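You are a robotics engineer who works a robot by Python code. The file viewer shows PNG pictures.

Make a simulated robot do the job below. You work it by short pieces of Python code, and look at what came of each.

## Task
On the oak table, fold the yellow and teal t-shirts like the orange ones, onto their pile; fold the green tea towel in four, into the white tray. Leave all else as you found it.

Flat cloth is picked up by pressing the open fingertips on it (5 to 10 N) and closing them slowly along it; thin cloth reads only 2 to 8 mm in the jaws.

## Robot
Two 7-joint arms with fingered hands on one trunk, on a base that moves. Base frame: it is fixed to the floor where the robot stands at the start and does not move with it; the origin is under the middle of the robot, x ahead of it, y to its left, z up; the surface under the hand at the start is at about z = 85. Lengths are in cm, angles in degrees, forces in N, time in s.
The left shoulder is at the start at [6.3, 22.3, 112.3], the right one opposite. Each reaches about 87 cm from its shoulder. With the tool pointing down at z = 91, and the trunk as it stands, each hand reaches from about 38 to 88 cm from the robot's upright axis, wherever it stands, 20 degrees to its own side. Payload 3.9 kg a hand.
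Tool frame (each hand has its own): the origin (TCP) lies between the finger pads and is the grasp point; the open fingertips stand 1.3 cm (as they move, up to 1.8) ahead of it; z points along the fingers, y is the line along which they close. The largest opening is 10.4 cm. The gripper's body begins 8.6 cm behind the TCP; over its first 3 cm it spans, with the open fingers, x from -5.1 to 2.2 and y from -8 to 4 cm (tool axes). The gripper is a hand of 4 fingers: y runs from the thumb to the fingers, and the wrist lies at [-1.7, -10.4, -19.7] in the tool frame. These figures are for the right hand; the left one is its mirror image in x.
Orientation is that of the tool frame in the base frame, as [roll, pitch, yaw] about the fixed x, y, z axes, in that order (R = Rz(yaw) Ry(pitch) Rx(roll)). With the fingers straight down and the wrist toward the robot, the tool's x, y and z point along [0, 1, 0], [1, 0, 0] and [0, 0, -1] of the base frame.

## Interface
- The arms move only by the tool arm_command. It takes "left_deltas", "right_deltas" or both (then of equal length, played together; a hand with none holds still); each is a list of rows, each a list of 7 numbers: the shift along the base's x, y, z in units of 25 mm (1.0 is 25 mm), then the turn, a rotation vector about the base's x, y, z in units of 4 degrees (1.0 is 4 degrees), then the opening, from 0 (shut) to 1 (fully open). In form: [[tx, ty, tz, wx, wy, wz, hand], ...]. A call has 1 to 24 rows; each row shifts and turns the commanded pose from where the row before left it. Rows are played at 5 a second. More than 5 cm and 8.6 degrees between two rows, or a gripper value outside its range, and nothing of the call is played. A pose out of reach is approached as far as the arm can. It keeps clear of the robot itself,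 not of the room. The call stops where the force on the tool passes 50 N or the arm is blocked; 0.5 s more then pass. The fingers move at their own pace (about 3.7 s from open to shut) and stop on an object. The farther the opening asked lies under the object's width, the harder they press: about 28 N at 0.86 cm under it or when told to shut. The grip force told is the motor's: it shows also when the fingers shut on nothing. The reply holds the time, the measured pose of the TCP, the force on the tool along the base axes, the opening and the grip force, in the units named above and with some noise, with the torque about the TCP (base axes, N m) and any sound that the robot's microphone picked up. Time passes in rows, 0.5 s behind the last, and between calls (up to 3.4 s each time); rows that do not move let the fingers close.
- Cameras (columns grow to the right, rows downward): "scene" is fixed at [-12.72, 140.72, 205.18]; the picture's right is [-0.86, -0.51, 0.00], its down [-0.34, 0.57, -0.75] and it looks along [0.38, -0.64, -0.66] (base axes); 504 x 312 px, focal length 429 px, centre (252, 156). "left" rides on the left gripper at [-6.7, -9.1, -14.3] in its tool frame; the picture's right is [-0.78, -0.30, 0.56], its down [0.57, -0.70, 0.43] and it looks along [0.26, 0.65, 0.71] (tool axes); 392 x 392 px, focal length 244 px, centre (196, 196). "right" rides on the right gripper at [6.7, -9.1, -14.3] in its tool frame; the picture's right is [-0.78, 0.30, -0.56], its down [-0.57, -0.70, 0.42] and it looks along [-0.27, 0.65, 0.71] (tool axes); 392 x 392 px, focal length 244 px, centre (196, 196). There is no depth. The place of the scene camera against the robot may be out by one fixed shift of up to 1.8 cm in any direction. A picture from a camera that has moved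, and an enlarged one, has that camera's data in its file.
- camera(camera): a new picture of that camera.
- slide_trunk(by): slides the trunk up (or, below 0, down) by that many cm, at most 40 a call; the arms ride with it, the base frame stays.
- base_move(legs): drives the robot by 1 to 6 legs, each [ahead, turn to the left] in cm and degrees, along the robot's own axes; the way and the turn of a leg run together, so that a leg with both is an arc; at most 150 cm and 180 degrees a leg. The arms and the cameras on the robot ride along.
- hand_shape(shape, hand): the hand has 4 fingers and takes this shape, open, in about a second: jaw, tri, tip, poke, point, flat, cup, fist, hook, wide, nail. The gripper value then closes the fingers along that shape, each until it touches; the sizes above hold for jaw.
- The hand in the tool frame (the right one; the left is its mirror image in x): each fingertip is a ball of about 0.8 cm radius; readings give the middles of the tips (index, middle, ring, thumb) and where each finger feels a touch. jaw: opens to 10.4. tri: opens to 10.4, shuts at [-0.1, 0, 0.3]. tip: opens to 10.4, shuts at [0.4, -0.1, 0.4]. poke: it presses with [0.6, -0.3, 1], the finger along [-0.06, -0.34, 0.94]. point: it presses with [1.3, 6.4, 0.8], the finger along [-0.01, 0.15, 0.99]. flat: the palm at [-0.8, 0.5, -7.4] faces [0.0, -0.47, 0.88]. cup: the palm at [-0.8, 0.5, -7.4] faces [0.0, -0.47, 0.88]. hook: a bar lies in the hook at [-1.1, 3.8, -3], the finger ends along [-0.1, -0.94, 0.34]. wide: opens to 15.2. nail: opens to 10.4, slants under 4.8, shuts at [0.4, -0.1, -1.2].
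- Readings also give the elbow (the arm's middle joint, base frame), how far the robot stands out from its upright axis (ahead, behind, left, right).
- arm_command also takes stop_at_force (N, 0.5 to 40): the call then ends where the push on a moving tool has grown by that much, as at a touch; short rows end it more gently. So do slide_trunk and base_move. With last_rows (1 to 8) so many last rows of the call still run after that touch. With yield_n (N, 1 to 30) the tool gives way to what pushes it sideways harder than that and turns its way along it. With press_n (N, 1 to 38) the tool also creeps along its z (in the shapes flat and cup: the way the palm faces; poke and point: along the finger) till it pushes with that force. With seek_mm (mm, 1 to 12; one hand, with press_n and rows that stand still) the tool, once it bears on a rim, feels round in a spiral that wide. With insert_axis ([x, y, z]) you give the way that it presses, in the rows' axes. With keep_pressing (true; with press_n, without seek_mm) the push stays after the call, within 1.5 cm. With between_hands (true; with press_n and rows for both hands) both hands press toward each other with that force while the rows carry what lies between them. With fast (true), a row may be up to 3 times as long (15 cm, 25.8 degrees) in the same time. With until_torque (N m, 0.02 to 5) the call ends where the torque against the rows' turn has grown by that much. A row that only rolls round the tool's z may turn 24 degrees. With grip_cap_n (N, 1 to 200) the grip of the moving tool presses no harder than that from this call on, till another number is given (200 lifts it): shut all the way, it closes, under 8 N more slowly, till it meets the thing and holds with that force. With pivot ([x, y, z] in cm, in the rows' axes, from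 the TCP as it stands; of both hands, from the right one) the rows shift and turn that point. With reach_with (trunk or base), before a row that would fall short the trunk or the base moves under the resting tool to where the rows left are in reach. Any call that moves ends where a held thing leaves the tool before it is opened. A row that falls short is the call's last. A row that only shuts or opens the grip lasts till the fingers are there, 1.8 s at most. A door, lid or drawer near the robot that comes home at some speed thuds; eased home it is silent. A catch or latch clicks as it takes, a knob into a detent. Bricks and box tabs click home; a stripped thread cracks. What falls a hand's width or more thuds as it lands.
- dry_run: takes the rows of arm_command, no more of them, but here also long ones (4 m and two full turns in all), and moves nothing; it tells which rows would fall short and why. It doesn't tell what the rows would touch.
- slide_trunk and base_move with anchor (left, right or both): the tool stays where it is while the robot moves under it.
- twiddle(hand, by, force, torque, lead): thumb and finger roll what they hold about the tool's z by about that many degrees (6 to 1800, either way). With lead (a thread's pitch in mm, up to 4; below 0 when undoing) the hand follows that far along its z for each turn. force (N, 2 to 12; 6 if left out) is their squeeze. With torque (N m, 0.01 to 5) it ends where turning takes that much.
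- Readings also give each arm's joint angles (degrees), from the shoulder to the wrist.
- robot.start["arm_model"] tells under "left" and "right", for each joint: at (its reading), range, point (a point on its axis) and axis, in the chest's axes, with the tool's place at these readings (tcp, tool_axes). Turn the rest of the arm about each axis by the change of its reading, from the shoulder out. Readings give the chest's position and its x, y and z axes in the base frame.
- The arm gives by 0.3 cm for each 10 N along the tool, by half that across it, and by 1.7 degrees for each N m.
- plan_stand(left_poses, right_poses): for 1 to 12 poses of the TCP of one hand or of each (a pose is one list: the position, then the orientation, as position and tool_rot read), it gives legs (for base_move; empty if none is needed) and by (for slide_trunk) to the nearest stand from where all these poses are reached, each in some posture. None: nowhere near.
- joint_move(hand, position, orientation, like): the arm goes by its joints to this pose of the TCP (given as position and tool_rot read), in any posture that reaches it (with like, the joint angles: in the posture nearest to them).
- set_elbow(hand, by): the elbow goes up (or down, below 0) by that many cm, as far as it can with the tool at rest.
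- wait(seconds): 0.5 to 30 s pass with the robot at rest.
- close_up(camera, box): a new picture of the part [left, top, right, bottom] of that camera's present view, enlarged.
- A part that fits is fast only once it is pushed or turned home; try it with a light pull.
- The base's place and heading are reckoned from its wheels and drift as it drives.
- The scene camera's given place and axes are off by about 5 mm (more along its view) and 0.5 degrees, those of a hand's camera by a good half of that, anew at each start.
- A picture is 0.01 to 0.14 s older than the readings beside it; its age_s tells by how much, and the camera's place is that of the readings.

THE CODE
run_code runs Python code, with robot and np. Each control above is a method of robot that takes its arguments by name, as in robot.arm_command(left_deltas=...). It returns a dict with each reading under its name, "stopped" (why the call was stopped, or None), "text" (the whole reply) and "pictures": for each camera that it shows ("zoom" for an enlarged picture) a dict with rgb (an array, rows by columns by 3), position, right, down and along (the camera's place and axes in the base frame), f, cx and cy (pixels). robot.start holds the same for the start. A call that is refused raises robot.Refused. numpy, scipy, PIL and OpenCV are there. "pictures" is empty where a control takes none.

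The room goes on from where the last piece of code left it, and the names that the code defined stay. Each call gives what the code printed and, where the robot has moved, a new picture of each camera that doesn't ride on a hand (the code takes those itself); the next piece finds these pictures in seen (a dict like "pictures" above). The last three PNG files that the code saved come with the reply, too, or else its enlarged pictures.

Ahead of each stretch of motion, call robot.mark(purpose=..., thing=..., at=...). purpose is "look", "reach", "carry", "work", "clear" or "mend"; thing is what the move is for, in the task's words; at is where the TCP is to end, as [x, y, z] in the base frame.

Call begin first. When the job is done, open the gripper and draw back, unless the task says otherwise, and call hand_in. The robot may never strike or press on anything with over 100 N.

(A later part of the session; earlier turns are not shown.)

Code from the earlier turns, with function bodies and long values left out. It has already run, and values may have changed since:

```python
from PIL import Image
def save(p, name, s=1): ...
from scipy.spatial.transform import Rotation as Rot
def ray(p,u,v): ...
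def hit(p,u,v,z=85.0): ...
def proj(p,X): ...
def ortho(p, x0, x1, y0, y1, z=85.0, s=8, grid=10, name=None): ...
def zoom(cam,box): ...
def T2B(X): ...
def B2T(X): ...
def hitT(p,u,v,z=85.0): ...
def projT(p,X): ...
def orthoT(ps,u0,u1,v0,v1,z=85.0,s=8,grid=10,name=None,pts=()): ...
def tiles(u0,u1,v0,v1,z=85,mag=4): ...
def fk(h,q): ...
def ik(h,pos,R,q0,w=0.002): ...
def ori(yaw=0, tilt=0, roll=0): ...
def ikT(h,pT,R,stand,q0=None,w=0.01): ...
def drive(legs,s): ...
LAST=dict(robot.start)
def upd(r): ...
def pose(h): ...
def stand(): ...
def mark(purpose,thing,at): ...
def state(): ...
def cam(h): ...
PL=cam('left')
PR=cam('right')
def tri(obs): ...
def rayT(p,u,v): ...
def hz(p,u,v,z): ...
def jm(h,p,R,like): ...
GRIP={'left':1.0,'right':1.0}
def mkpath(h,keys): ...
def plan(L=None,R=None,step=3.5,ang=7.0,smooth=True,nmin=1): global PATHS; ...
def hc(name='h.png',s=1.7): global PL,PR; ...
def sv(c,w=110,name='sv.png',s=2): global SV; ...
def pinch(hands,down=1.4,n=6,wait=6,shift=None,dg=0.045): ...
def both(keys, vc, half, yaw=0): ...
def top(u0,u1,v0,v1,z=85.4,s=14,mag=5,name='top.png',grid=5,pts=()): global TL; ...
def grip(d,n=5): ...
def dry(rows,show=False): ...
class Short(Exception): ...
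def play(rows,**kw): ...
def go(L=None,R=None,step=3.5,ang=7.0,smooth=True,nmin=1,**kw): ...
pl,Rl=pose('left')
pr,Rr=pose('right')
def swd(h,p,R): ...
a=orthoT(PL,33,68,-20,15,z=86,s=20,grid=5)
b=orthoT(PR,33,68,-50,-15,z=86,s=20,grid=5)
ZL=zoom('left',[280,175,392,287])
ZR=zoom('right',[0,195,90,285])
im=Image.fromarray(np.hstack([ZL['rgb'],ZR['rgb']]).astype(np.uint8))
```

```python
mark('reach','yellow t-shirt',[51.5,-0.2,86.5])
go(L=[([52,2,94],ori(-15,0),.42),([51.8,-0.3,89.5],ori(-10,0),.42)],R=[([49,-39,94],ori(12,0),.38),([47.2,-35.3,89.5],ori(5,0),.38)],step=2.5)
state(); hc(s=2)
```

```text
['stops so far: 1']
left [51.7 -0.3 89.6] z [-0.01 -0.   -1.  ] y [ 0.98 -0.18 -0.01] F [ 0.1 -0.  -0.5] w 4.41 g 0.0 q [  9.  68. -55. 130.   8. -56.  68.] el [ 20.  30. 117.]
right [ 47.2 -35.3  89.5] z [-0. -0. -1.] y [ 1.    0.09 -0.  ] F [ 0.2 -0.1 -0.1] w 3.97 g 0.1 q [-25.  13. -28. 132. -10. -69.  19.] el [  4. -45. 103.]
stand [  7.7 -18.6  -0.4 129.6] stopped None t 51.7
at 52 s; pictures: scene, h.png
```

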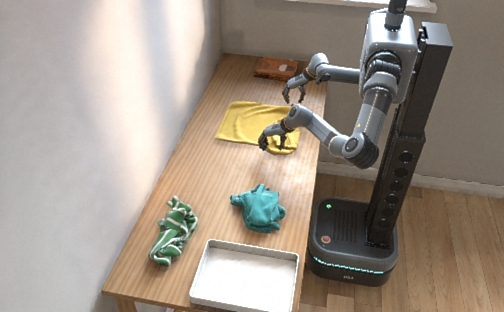

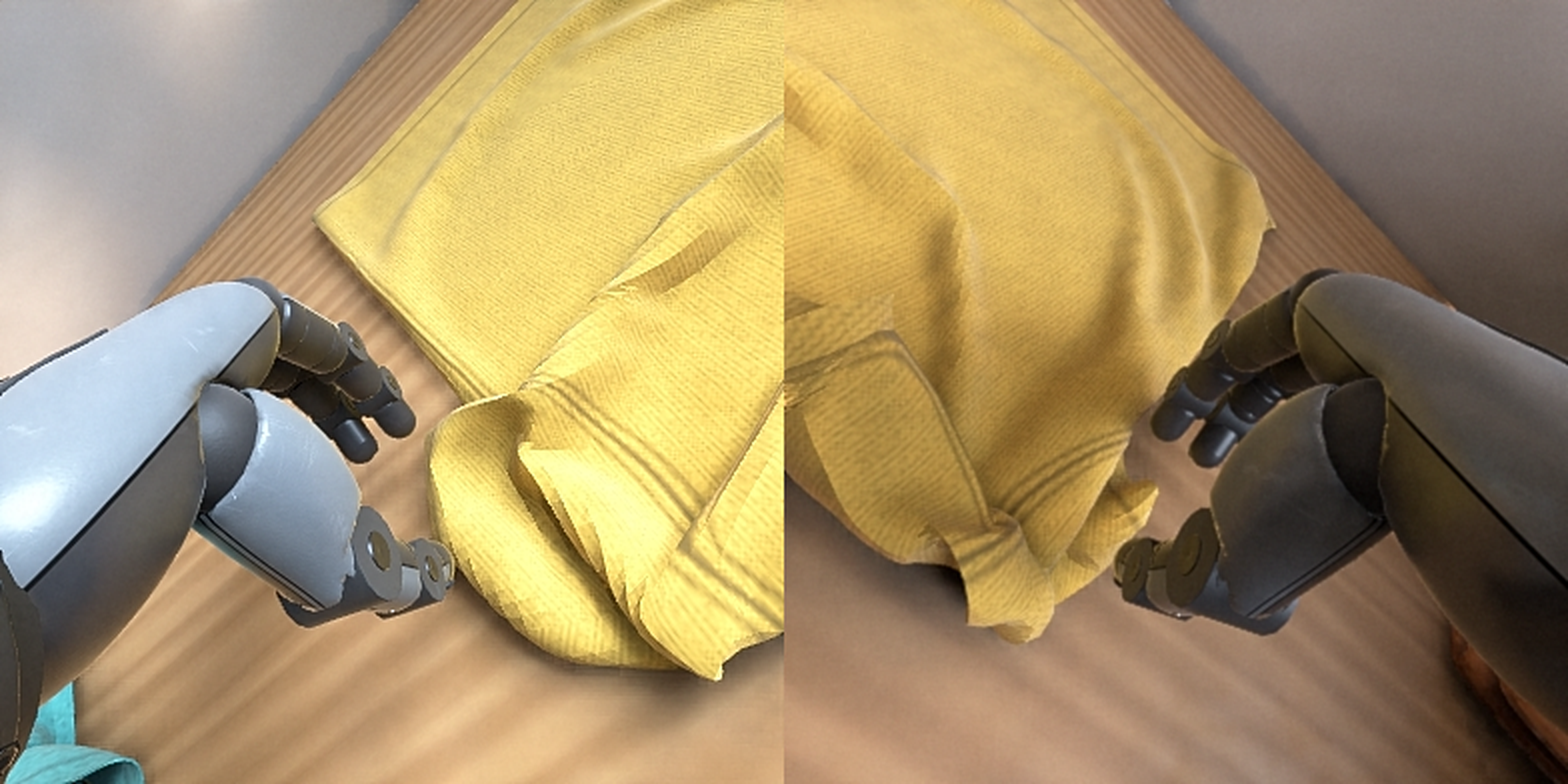

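```python
def play(rows,**kw):
    N=len(next(iter(rows.values()))); k=int(np.ceil(N/24)); idx=np.linspace(0,N,k+1).round().astype(int)
    for a,b in zip(idx[:-1],idx[1:]):
        r=upd(robot.arm_command(**{h+'_deltas':v[a:b].tolist() for h,v in rows.items()},**kw))
        for h,v in rows.items(): GRIP[h]=float(v[b-1,6])
        extra=[l for l in r['text'].split('\n') if not l.startswith(('time','left_','right_','trunk travel','robot x','stands out','chest ','left joints allow','right joints allow','stops so far'))]
        if extra: print(extra)
        if r['stopped'] or 'out of reach' in r['text']:
            print('STOPPED',r['stopped']); state(); raise Short()
    return r
pinch(['left','right'],down=2.2,wait=5)
hc('a.png')
if min(LAST['left_grip_width'],LAST['right_grip_width'])>0.08:
    mark('work','yellow t-shirt',[52,3,94])
    go(L=[([52,0,90],None),([52,2,95],None)],R=[([47.5,-35.6,90],None),([51,-38.5,95],None)],step=1.5)
    state(); hc(); sv([55,-17,88],150);
```

```text
left [51.7 -0.3 86.5] z [ 0. -0. -1.] y [ 0.98 -0.18  0.  ] F [-0.4  1.3  6.2] w 0.58 g 28.0 q [  8.  64. -56. 125.   4. -53.  68.] el [ 20.  29. 115.]
right [ 47.2 -35.3  86.3] z [ 0.01  0.   -1.  ] y [1.   0.09 0.01] F [-0.9 -1.1  7.5] w 0.29 g 28.2 q [-26.  13. -28. 126. -11. -62.  19.] el [  3. -45. 103.]
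stand [  7.7 -18.6  -0.4 129.6] stopped None t 57.6
left [52.1  2.1 94.6] z [-0.01 -0.   -1.  ] y [ 0.98 -0.18 -0.01] F [ 0.3 -0.2 -0.5] w 0.49 g 28.2 q [  8.  77. -47. 137.  17. -56.  67.] el [ 20.  32. 121.]
right [ 50.9 -38.6  94.7] z [-0. -0. -1.] y [ 1.    0.09 -0.  ] F [ 0.1  0.2 -0.3] w 0.0 g 28.1 q [-16.  14. -19. 134.  -0. -79.  15.] el [  9. -47. 102.]
stand [  7.7 -18.6  -0.4 129.6] stopped None t 59.6
at 61 s; pictures: scene, a.png, h.png, sv.png
```

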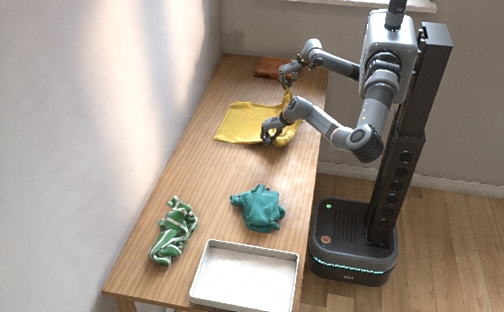

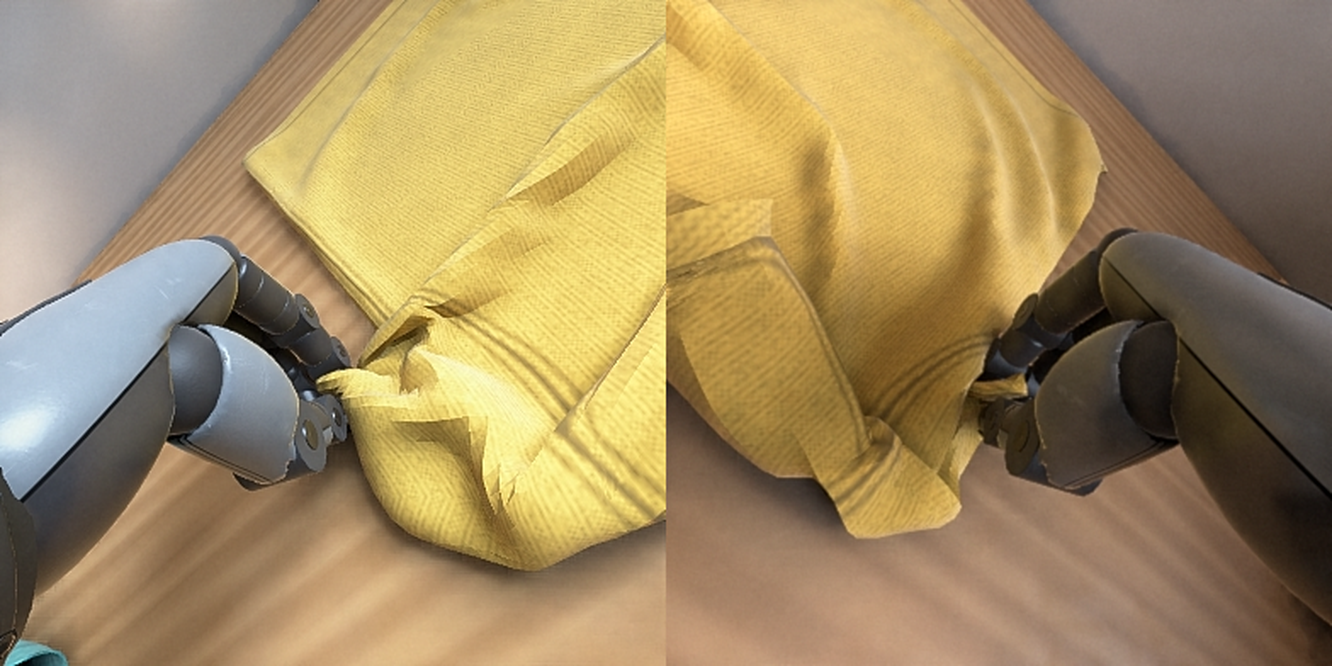

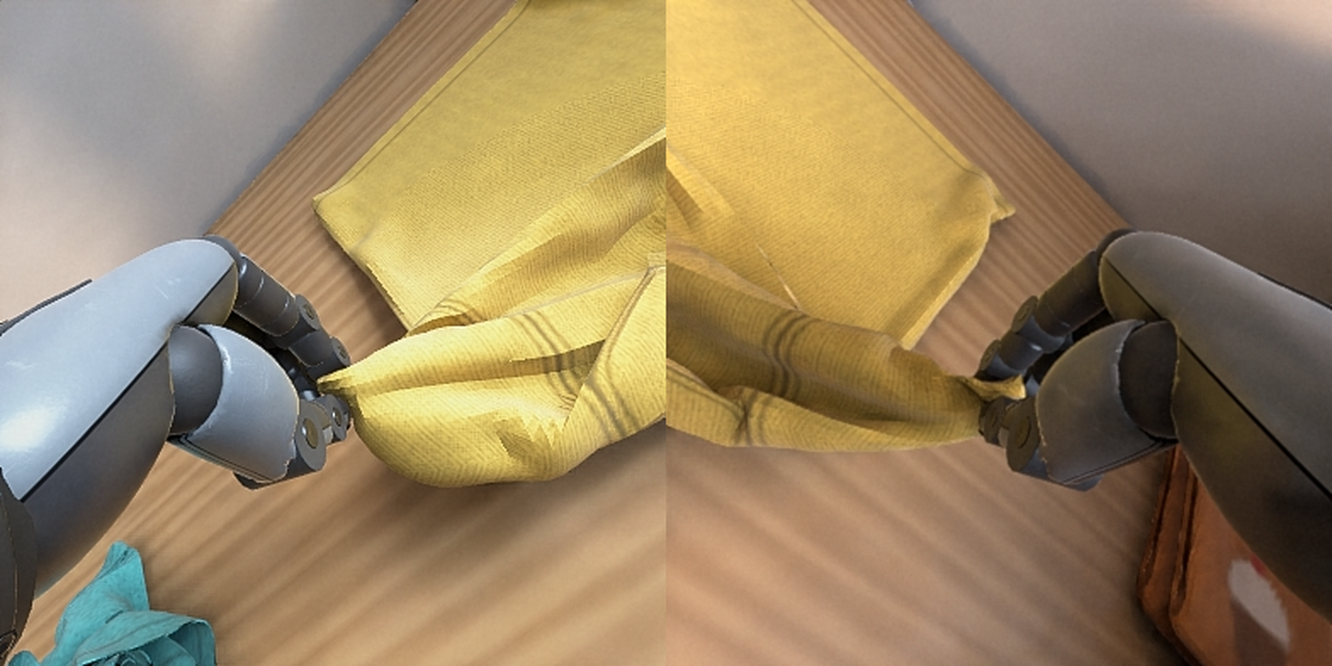

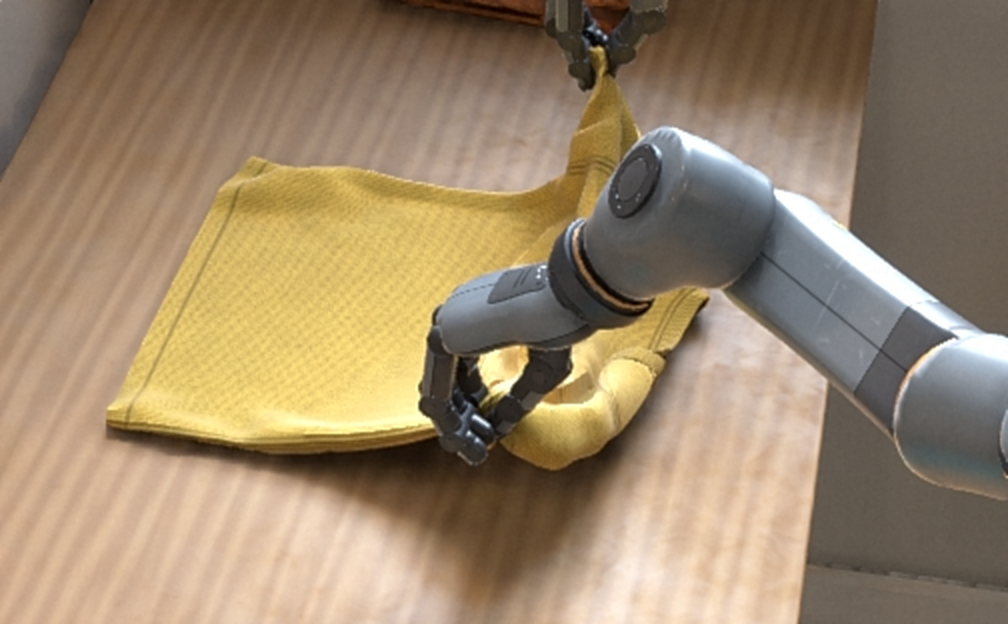

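```python
a=orthoT(PL,33,83,-25,10,z=88,s=18,grid=5);b=orthoT(PR,33,83,-45,-10,z=88,s=18,grid=5)
Image.fromarray(np.hstack([a,b])).save('a.png')
sv([48,-12,88],80);
```

```text
at 61 s; pictures: a.png, sv.png
```

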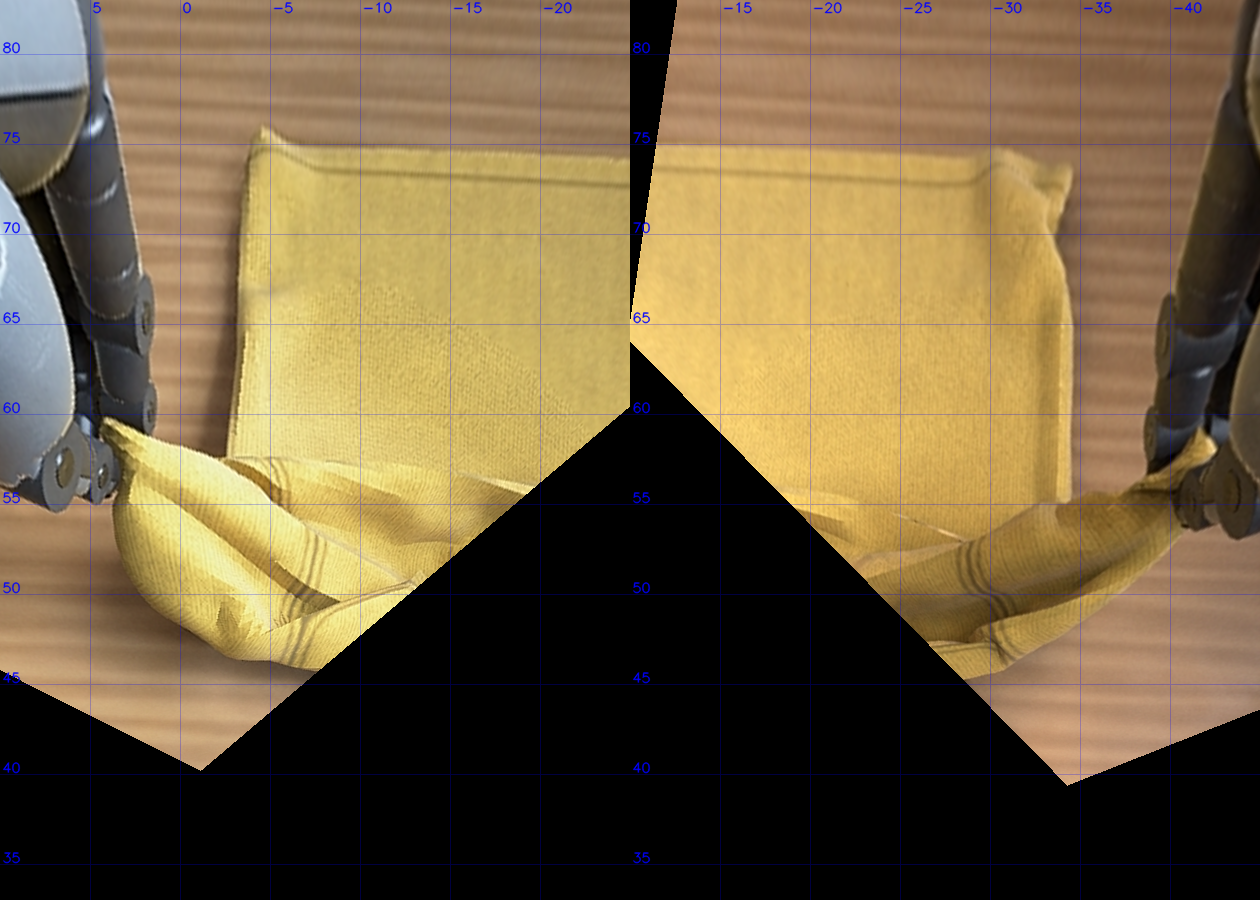

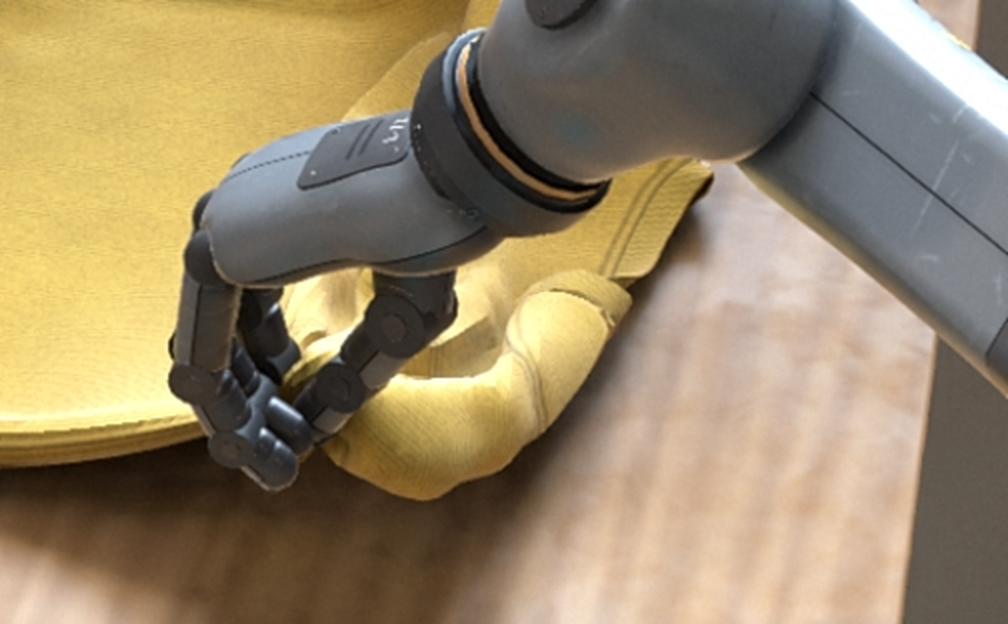

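```python
mark('work','yellow t-shirt',[50.5,4.5,88])
go(L=[([51.5,3.8,92],ori(-5,0)),([51,4.3,88.3],ori(0,0))],R=[([50.3,-40.5,92],ori(3,0)),([49.8,-41.2,88.3],ori(0,0))],step=1.2)
state(); hc(); top(30,85,-50,15,s=16);
```

```text
left [51.   4.3 88.3] z [-0.   -0.01 -1.  ] y [ 1. -0. -0.] F [ 0.6 -0.1  0. ] w 0.49 g 28.2 q [  2.  70. -50. 129.   3. -56.  76.] el [ 18.  30. 118.]
right [ 49.8 -41.1  88.3] z [ 0.  0. -1.] y [1. 0. 0.] F [0.3 0.1 0.3] w 0.0 g 28.0 q [-23.  14. -18. 128.  -3. -66.  17.] el [  5. -46. 103.]
stand [  7.7 -18.6  -0.4 129.6] stopped None t 62.6
at 63 s; pictures: scene, h.png, top.png
```

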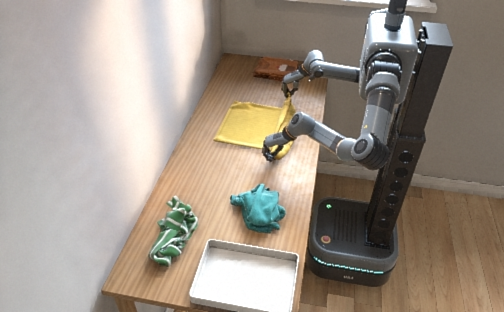

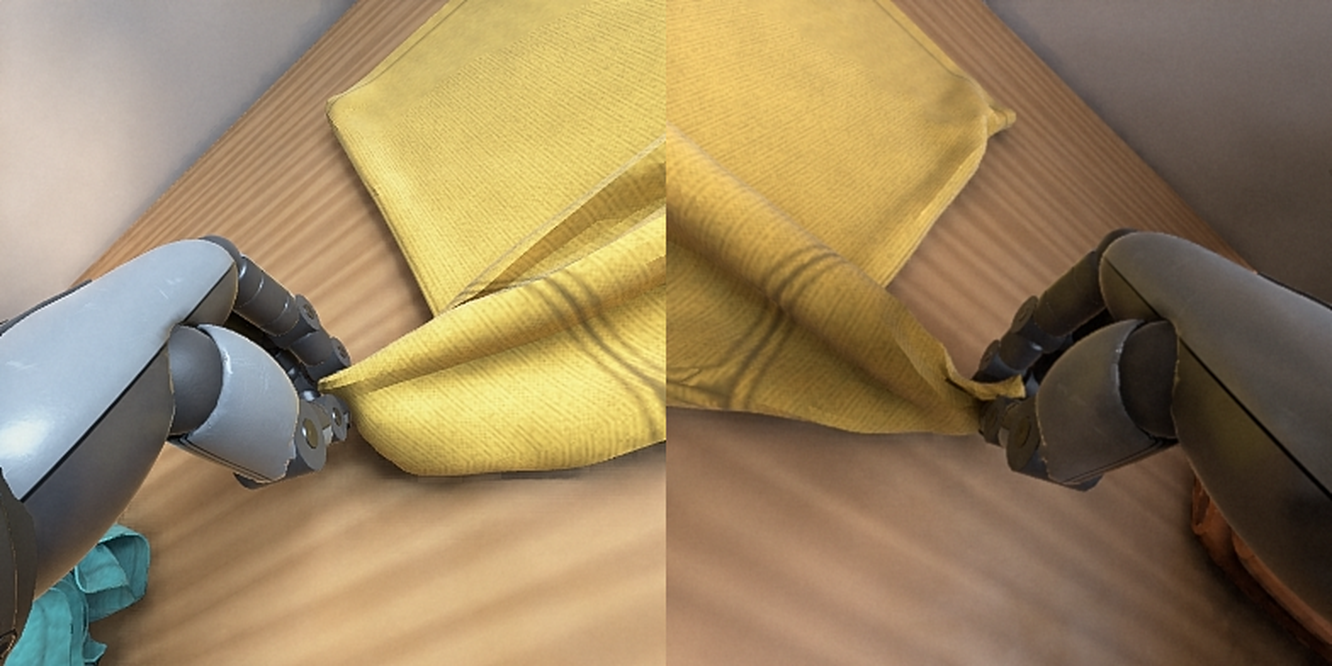

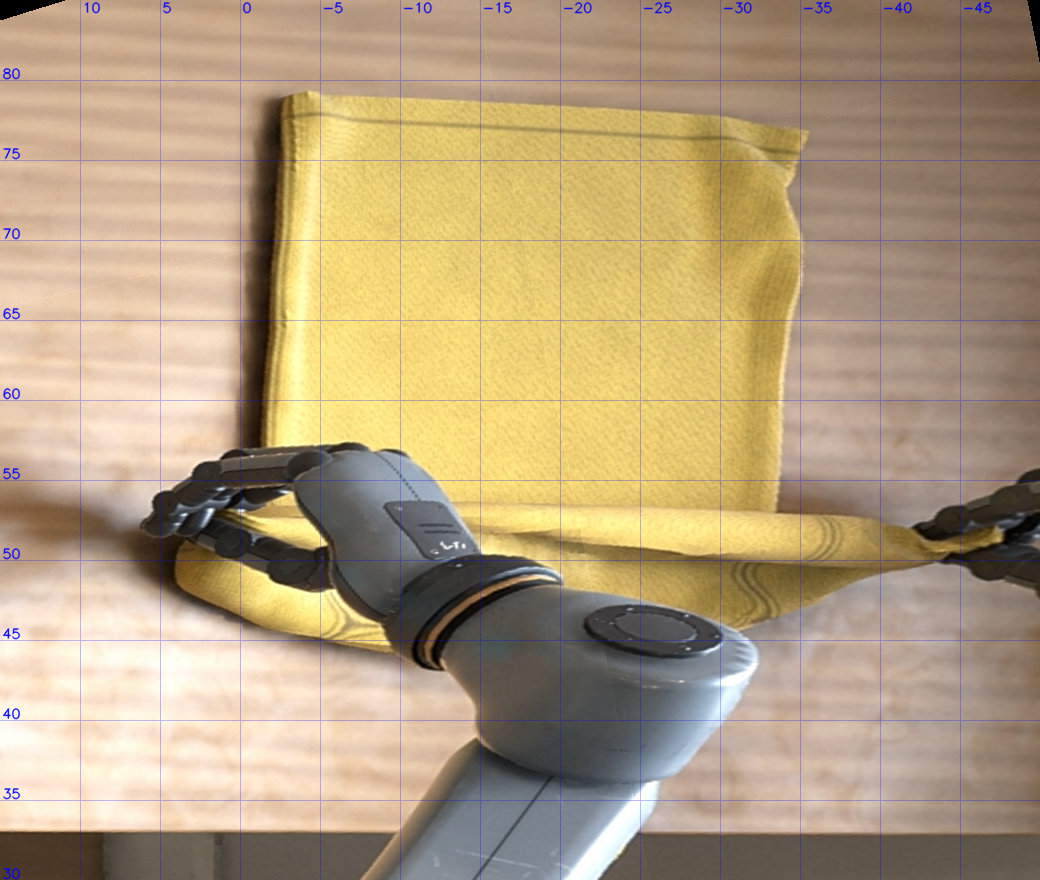

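```python
mark('clear','yellow t-shirt',[58,12,98])
grip({'left':.4,'right':.4},1)
go(L=[([51,6,92],ori(0,0),.45),([58,14,99],ori(-25,0),.45)],R=[([50,-43,92],ori(0,0),.45),([58,-46,99],ori(20,0),.45)],step=2.5)
state(); hc(); top(30,85,-50,15,s=16);
```

```text
left [58.  14.1 99. ] z [ 0.  0. -1.] y [ 0.91 -0.42  0.  ] F [-0.   0.5 -0.2] w 4.61 g 0.1 q [ 18.  99. -45. 126.  62. -27.  29.] el [ 20.  33. 133.]
right [ 58.1 -46.   98.9] z [ 0. -0. -1.] y [0.94 0.34 0.  ] F [ 0.1  0.1 -0.1] w 4.64 g 0.0 q [ -0.  26.  -2. 125.  32. -83.  -1.] el [ 17. -53. 104.]
stand [  7.7 -18.6  -0.4 129.8] stopped None t 66.4
at 66 s; pictures: scene, h.png, top.png
```

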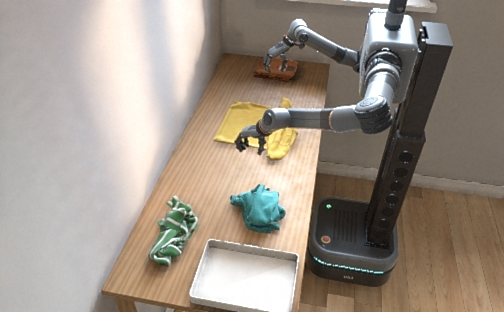

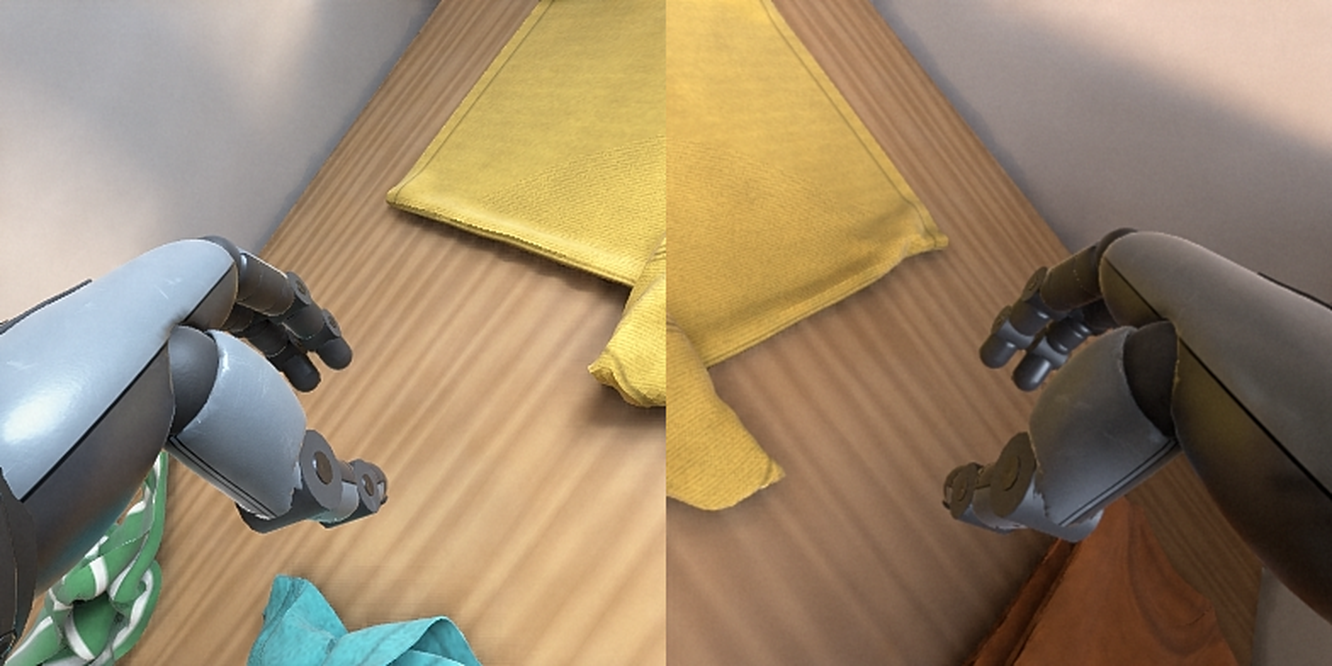

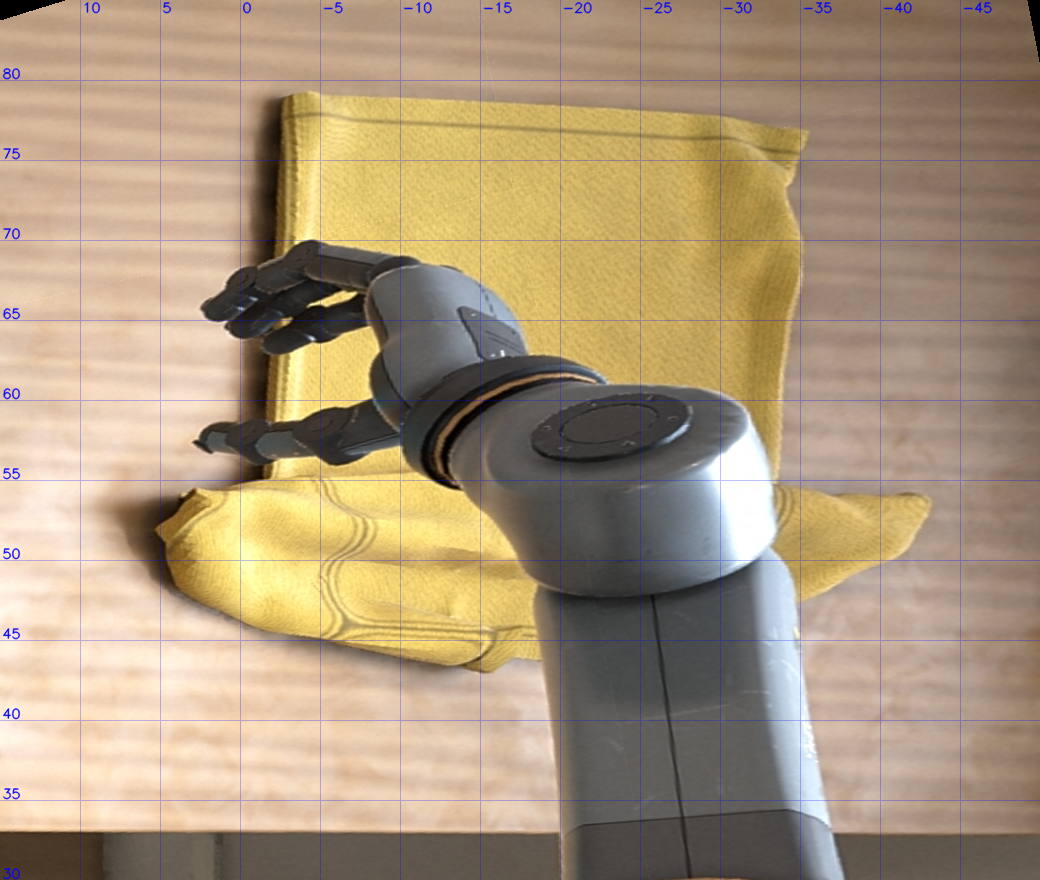

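```python
mark('reach','yellow t-shirt',[43,-3,98])
upd(robot.slide_trunk(by=7))
go(L=[([48,6,101],ori(-25,0),.4),([42,-1,96],ori(-25,0),.4)],R=[([48,-42,101],ori(22,0),.4),([42,-36,96],ori(25,0),.4)],step=3)
state(); hc(s=2)
a=orthoT(PL,33,68,-25,10,z=86,s=20,grid=5);b=orthoT(PR,33,68,-48,-13,z=86,s=20,grid=5)
Image.fromarray(np.hstack([a,b])).save('a.png')
top(30,85,-50,15,s=16);
```

```text
left [42.1 -1.  96. ] z [-0.  0. -1.] y [ 0.91 -0.42 -0.  ] F [ 0.2 -0.2  0. ] w 4.18 g 0.2 q [ -9.  76. -52. 140.  -3. -45.  60.] el [ 14.  31. 127.]
right [ 42.1 -36.   96.1] z [ 0.  0. -1.] y [0.91 0.42 0.  ] F [ 0.1 -0.1  0. ] w 4.15 g 0.1 q [-35.  19. -23. 140.   8. -64.  -5.] el [ -1. -48. 113.]
stand [  7.7 -18.6  -0.4 136.6] stopped None t 70.2
at 70 s; pictures: scene, h.png, a.png, top.png
```

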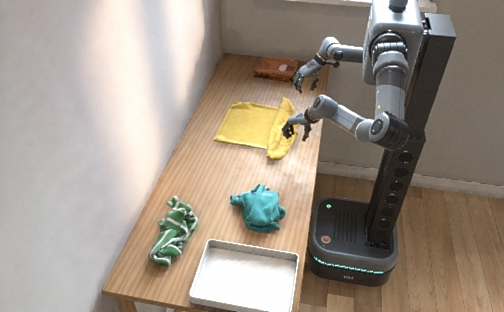

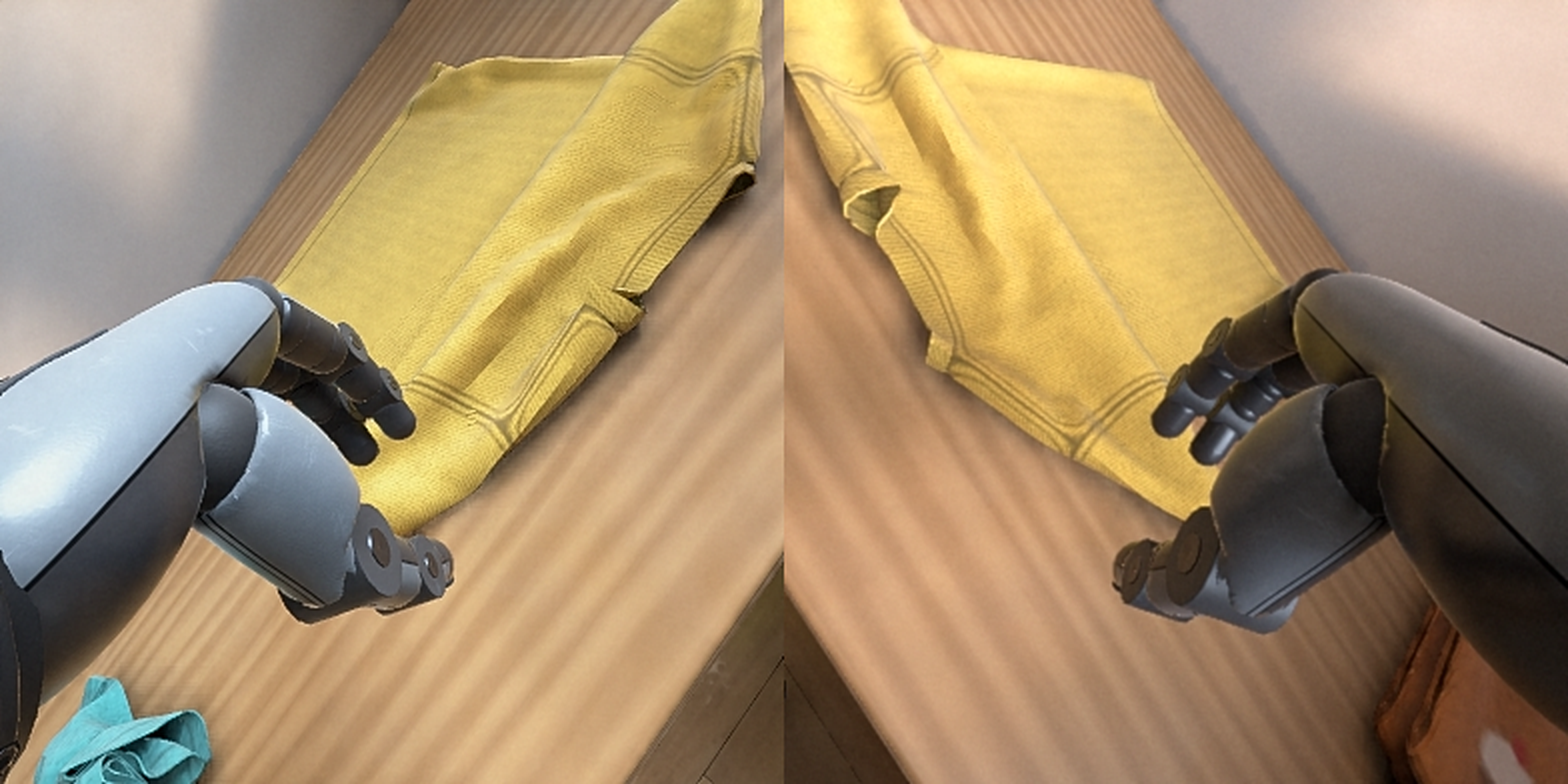

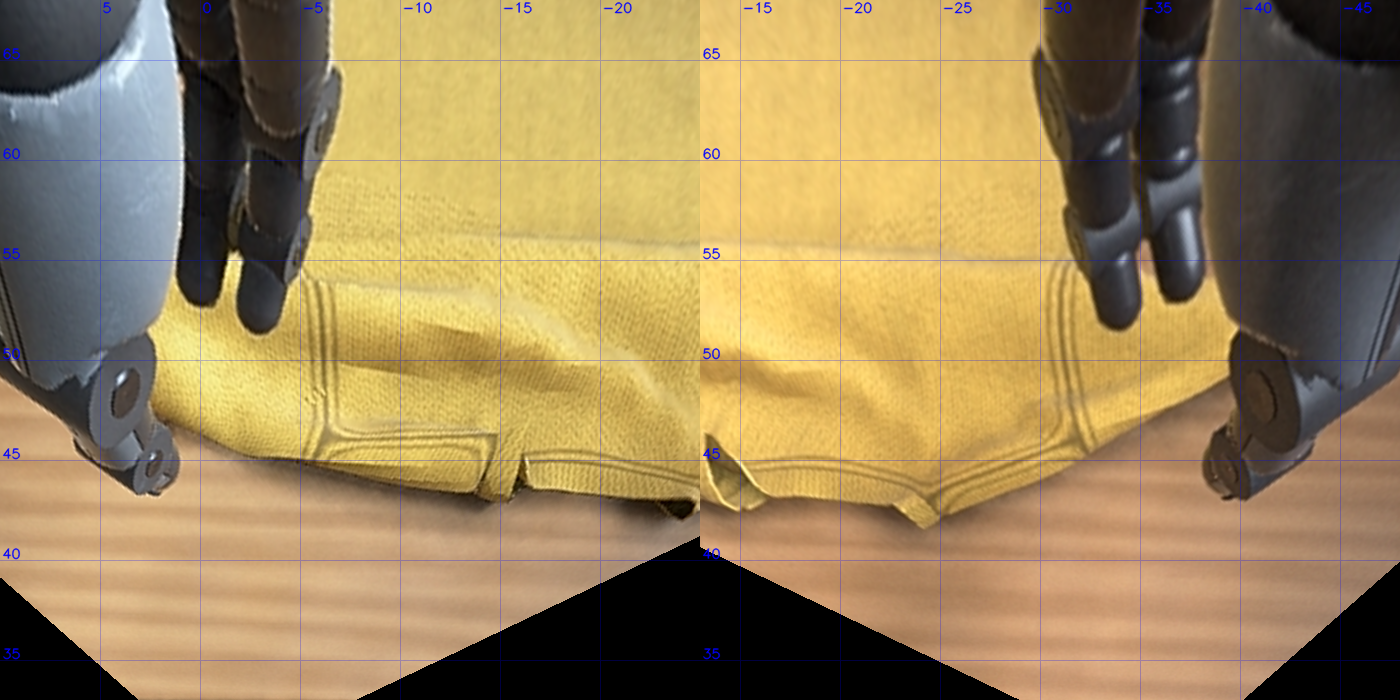

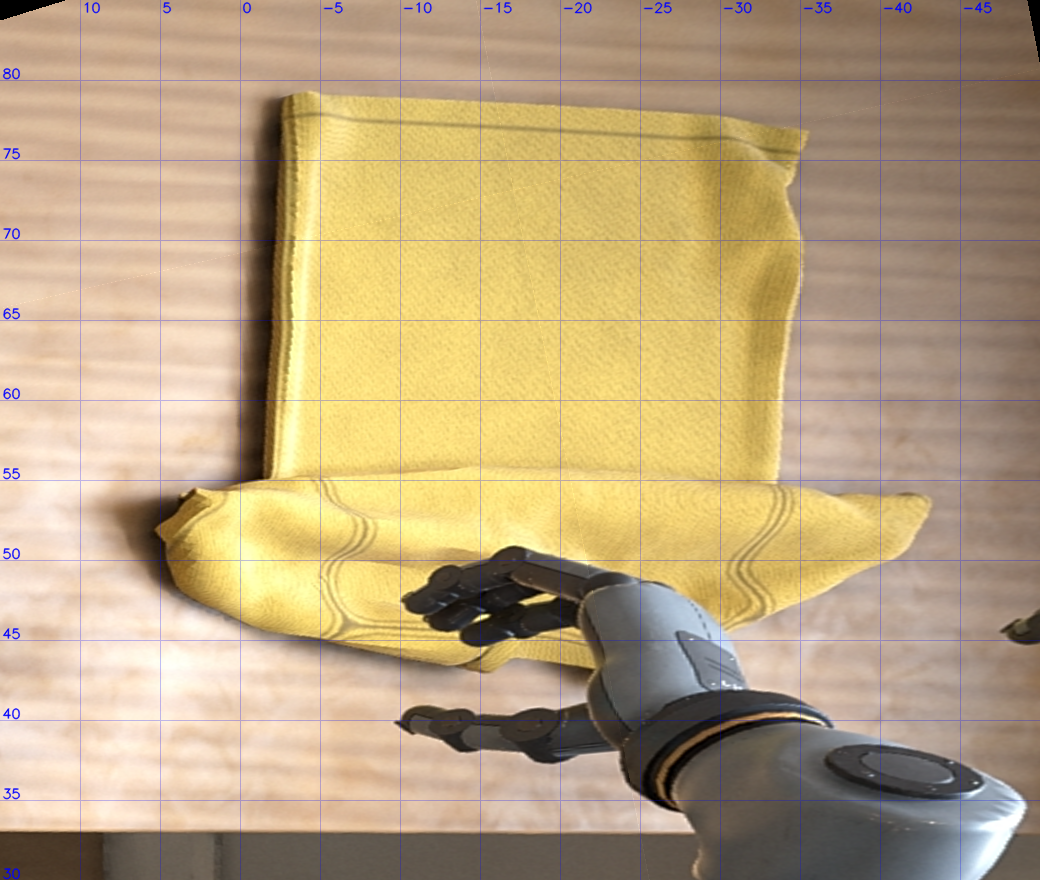

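```python
mark('reach','yellow t-shirt',[46.5,-7.8,87])
go(L=[([46,-6.5,92],ori(-22,0),.1),([46.3,-7.8,88.3],ori(-20,0),0)],R=[([46,-30.5,92],ori(22,0),.1),([46,-29.6,88.3],ori(20,0),0)],step=1.6)
def drag(d,n=3,down=1.0,wait=5,step=1.0):
    N=int(np.ceil(max(np.linalg.norm(v) for v in d.values())/step)); rows={}
    for h,v in d.items():
        g=GRIP[h]
        rows[h]=np.array([[0,0,-down/2.5,0,0,0,g]]+[[0,0,0,0,0,0,g]]*wait+[list(T2B([v[0],v[1],0])/N/2.5)+[0,0,0,g]]*N,float)
    if not dry(rows): raise Short()
    r=play(rows,press_n=n); state(); return r
mark('work','yellow t-shirt',[37.8,-6.6,86.5])
drag({'left':(-8.5,1.2),'right':(-9,-1.0)})
hc(); top(30,85,-50,15,s=16);
```

```text
left [37.8 -6.6 86.6] z [ 0.01 -0.01 -1.  ] y [ 0.94 -0.35  0.01] F [ 1.  -1.2  3.8] w 0.0 g 27.8 q [-14.  53. -61. 123. -25. -47.  65.] el [ 10.  25. 118.]
right [ 36.9 -30.7  86.4] z [-0. -0. -1.] y [ 0.94  0.35 -0.  ] F [1.  1.1 2.3] w 0.0 g 28.1 q [-42.  17. -35. 124. -12. -43.   7.] el [ -4. -45. 114.]
stand [  7.7 -18.6  -0.4 136.6] stopped None t 76.8
at 77 s; pictures: scene, h.png, top.png
```

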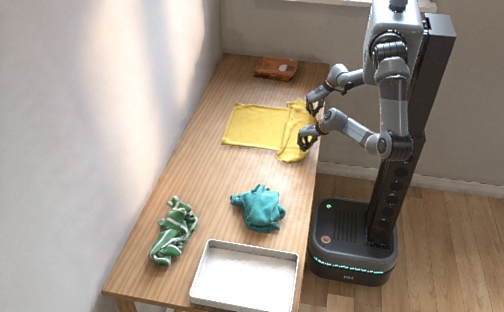

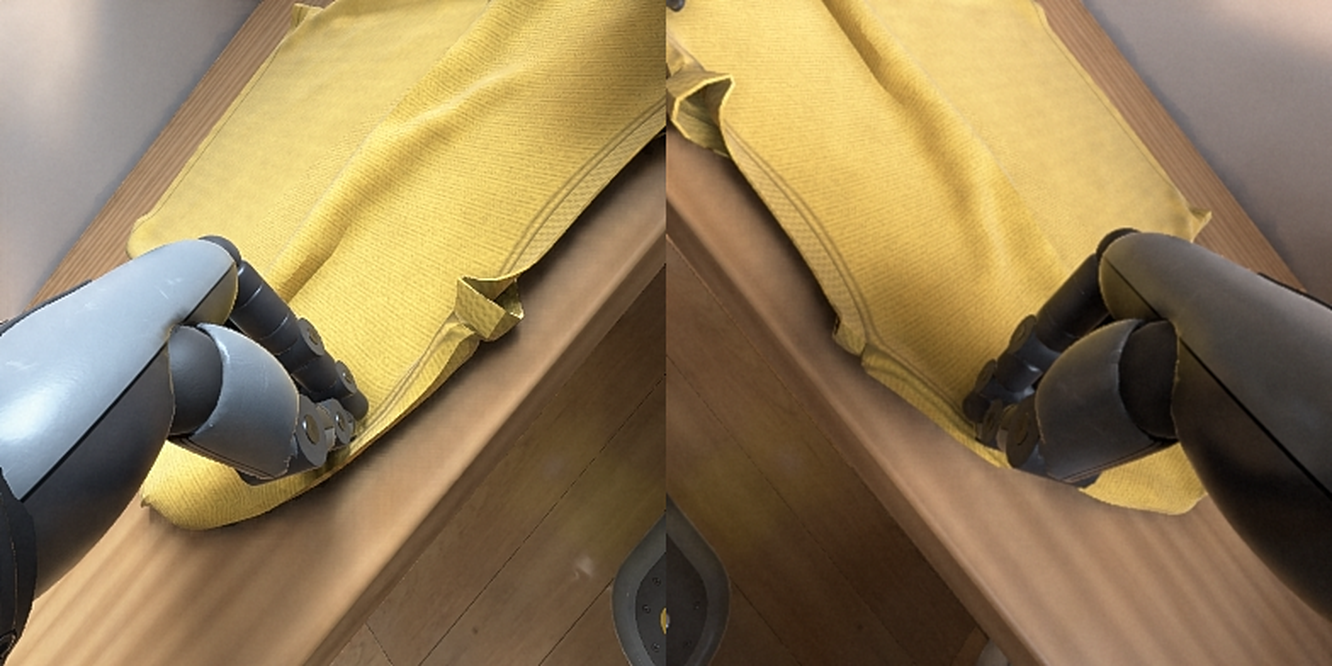

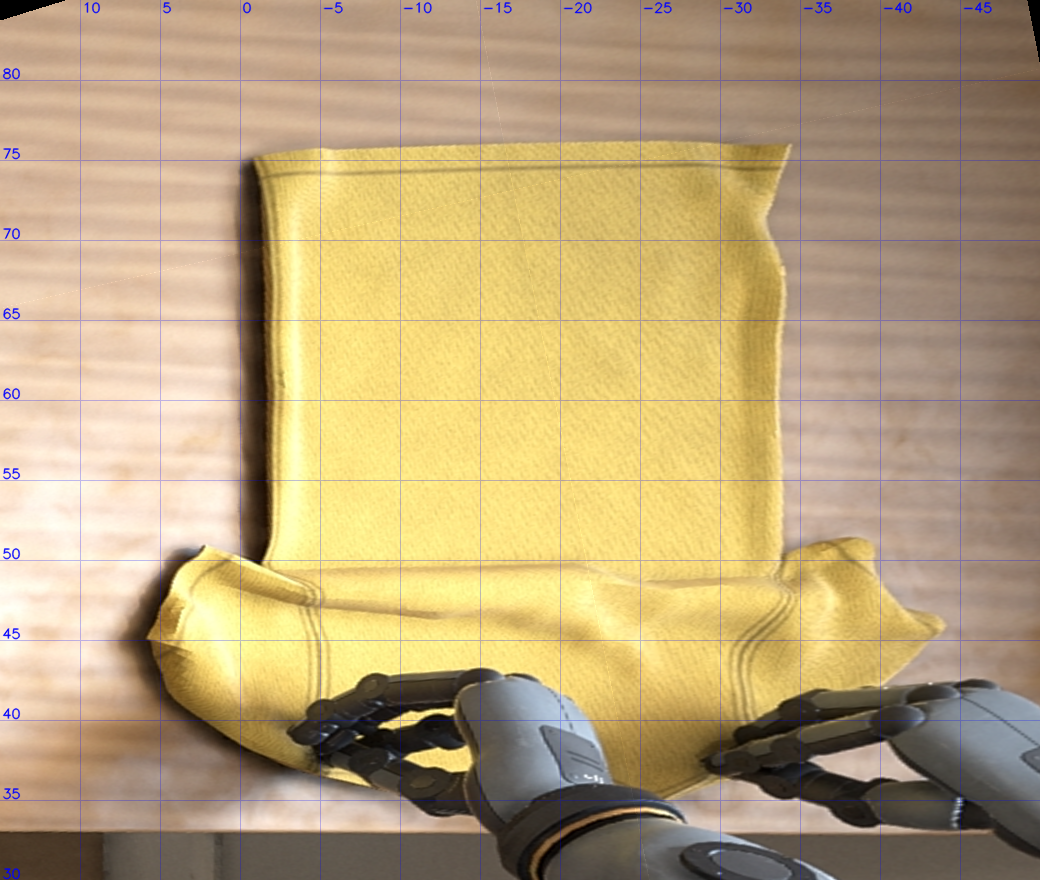

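```python
mark('reach','yellow t-shirt',[73,-16,87])
go(L=[([39,-6,91],ori(-20,0),0),([56,-8,94],ori(-20,0),0),([71,-15,91],ori(-20,0),0),([73,-16.5,88],ori(-20,0),0)],
   R=[([38,-30,90],ori(20,0),0),([39,-26,91],ori(25,0),0),([38.5,-19.5,90],ori(25,0),0),([38.5,-18.5,88],ori(25,0),0)],step=3)
state()
mark('work','yellow t-shirt',[77.5,-16.5,86.5])
drag({'left':(4.6,0),'right':(0,0)},n=3,down=.8,step=.7)
hc(); top(30,85,-50,15,s=16);
```

```text
left [ 73.  -16.5  87.8] z [-0.    0.01 -1.  ] y [ 0.94 -0.34 -0.  ] F [0.  0.  0.5] w 0.0 g 3.2 q [ 41.  19. -60.  64.  21. -44.  43.] el [ 36.   8. 117.]
right [ 38.6 -18.6  87.9] z [-0.  0. -1.] y [ 0.91  0.42 -0.  ] F [ 0.3 -0.1  0.2] w 0.0 g 3.3 q [-28.  13. -52. 116. -26. -53.  24.] el [  2. -44. 111.]
stand [  7.7 -18.6  -0.4 136.7] stopped None t 80.4
left [ 77.5 -16.5  86.6] z [ 0.    0.01 -1.  ] y [ 0.94 -0.34 -0.  ] F [-0.7  0.1  0.9] w 0.0 g 27.7 q [ 49.  10. -61.  42.  30. -35.  35.] el [ 39.   3. 119.]
right [ 38.5 -18.5  86.4] z [-0.  0. -1.] y [ 0.91  0.42 -0.  ] F [ 0.5 -0.2  3.1] w 0.0 g 28.0 q [-28.  13. -52. 113. -26. -50.  25.] el [  2. -44. 110.]
stand [  7.7 -18.6  -0.4 136.6] stopped None t 83.4
at 85 s; pictures: scene, h.png, top.png
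```

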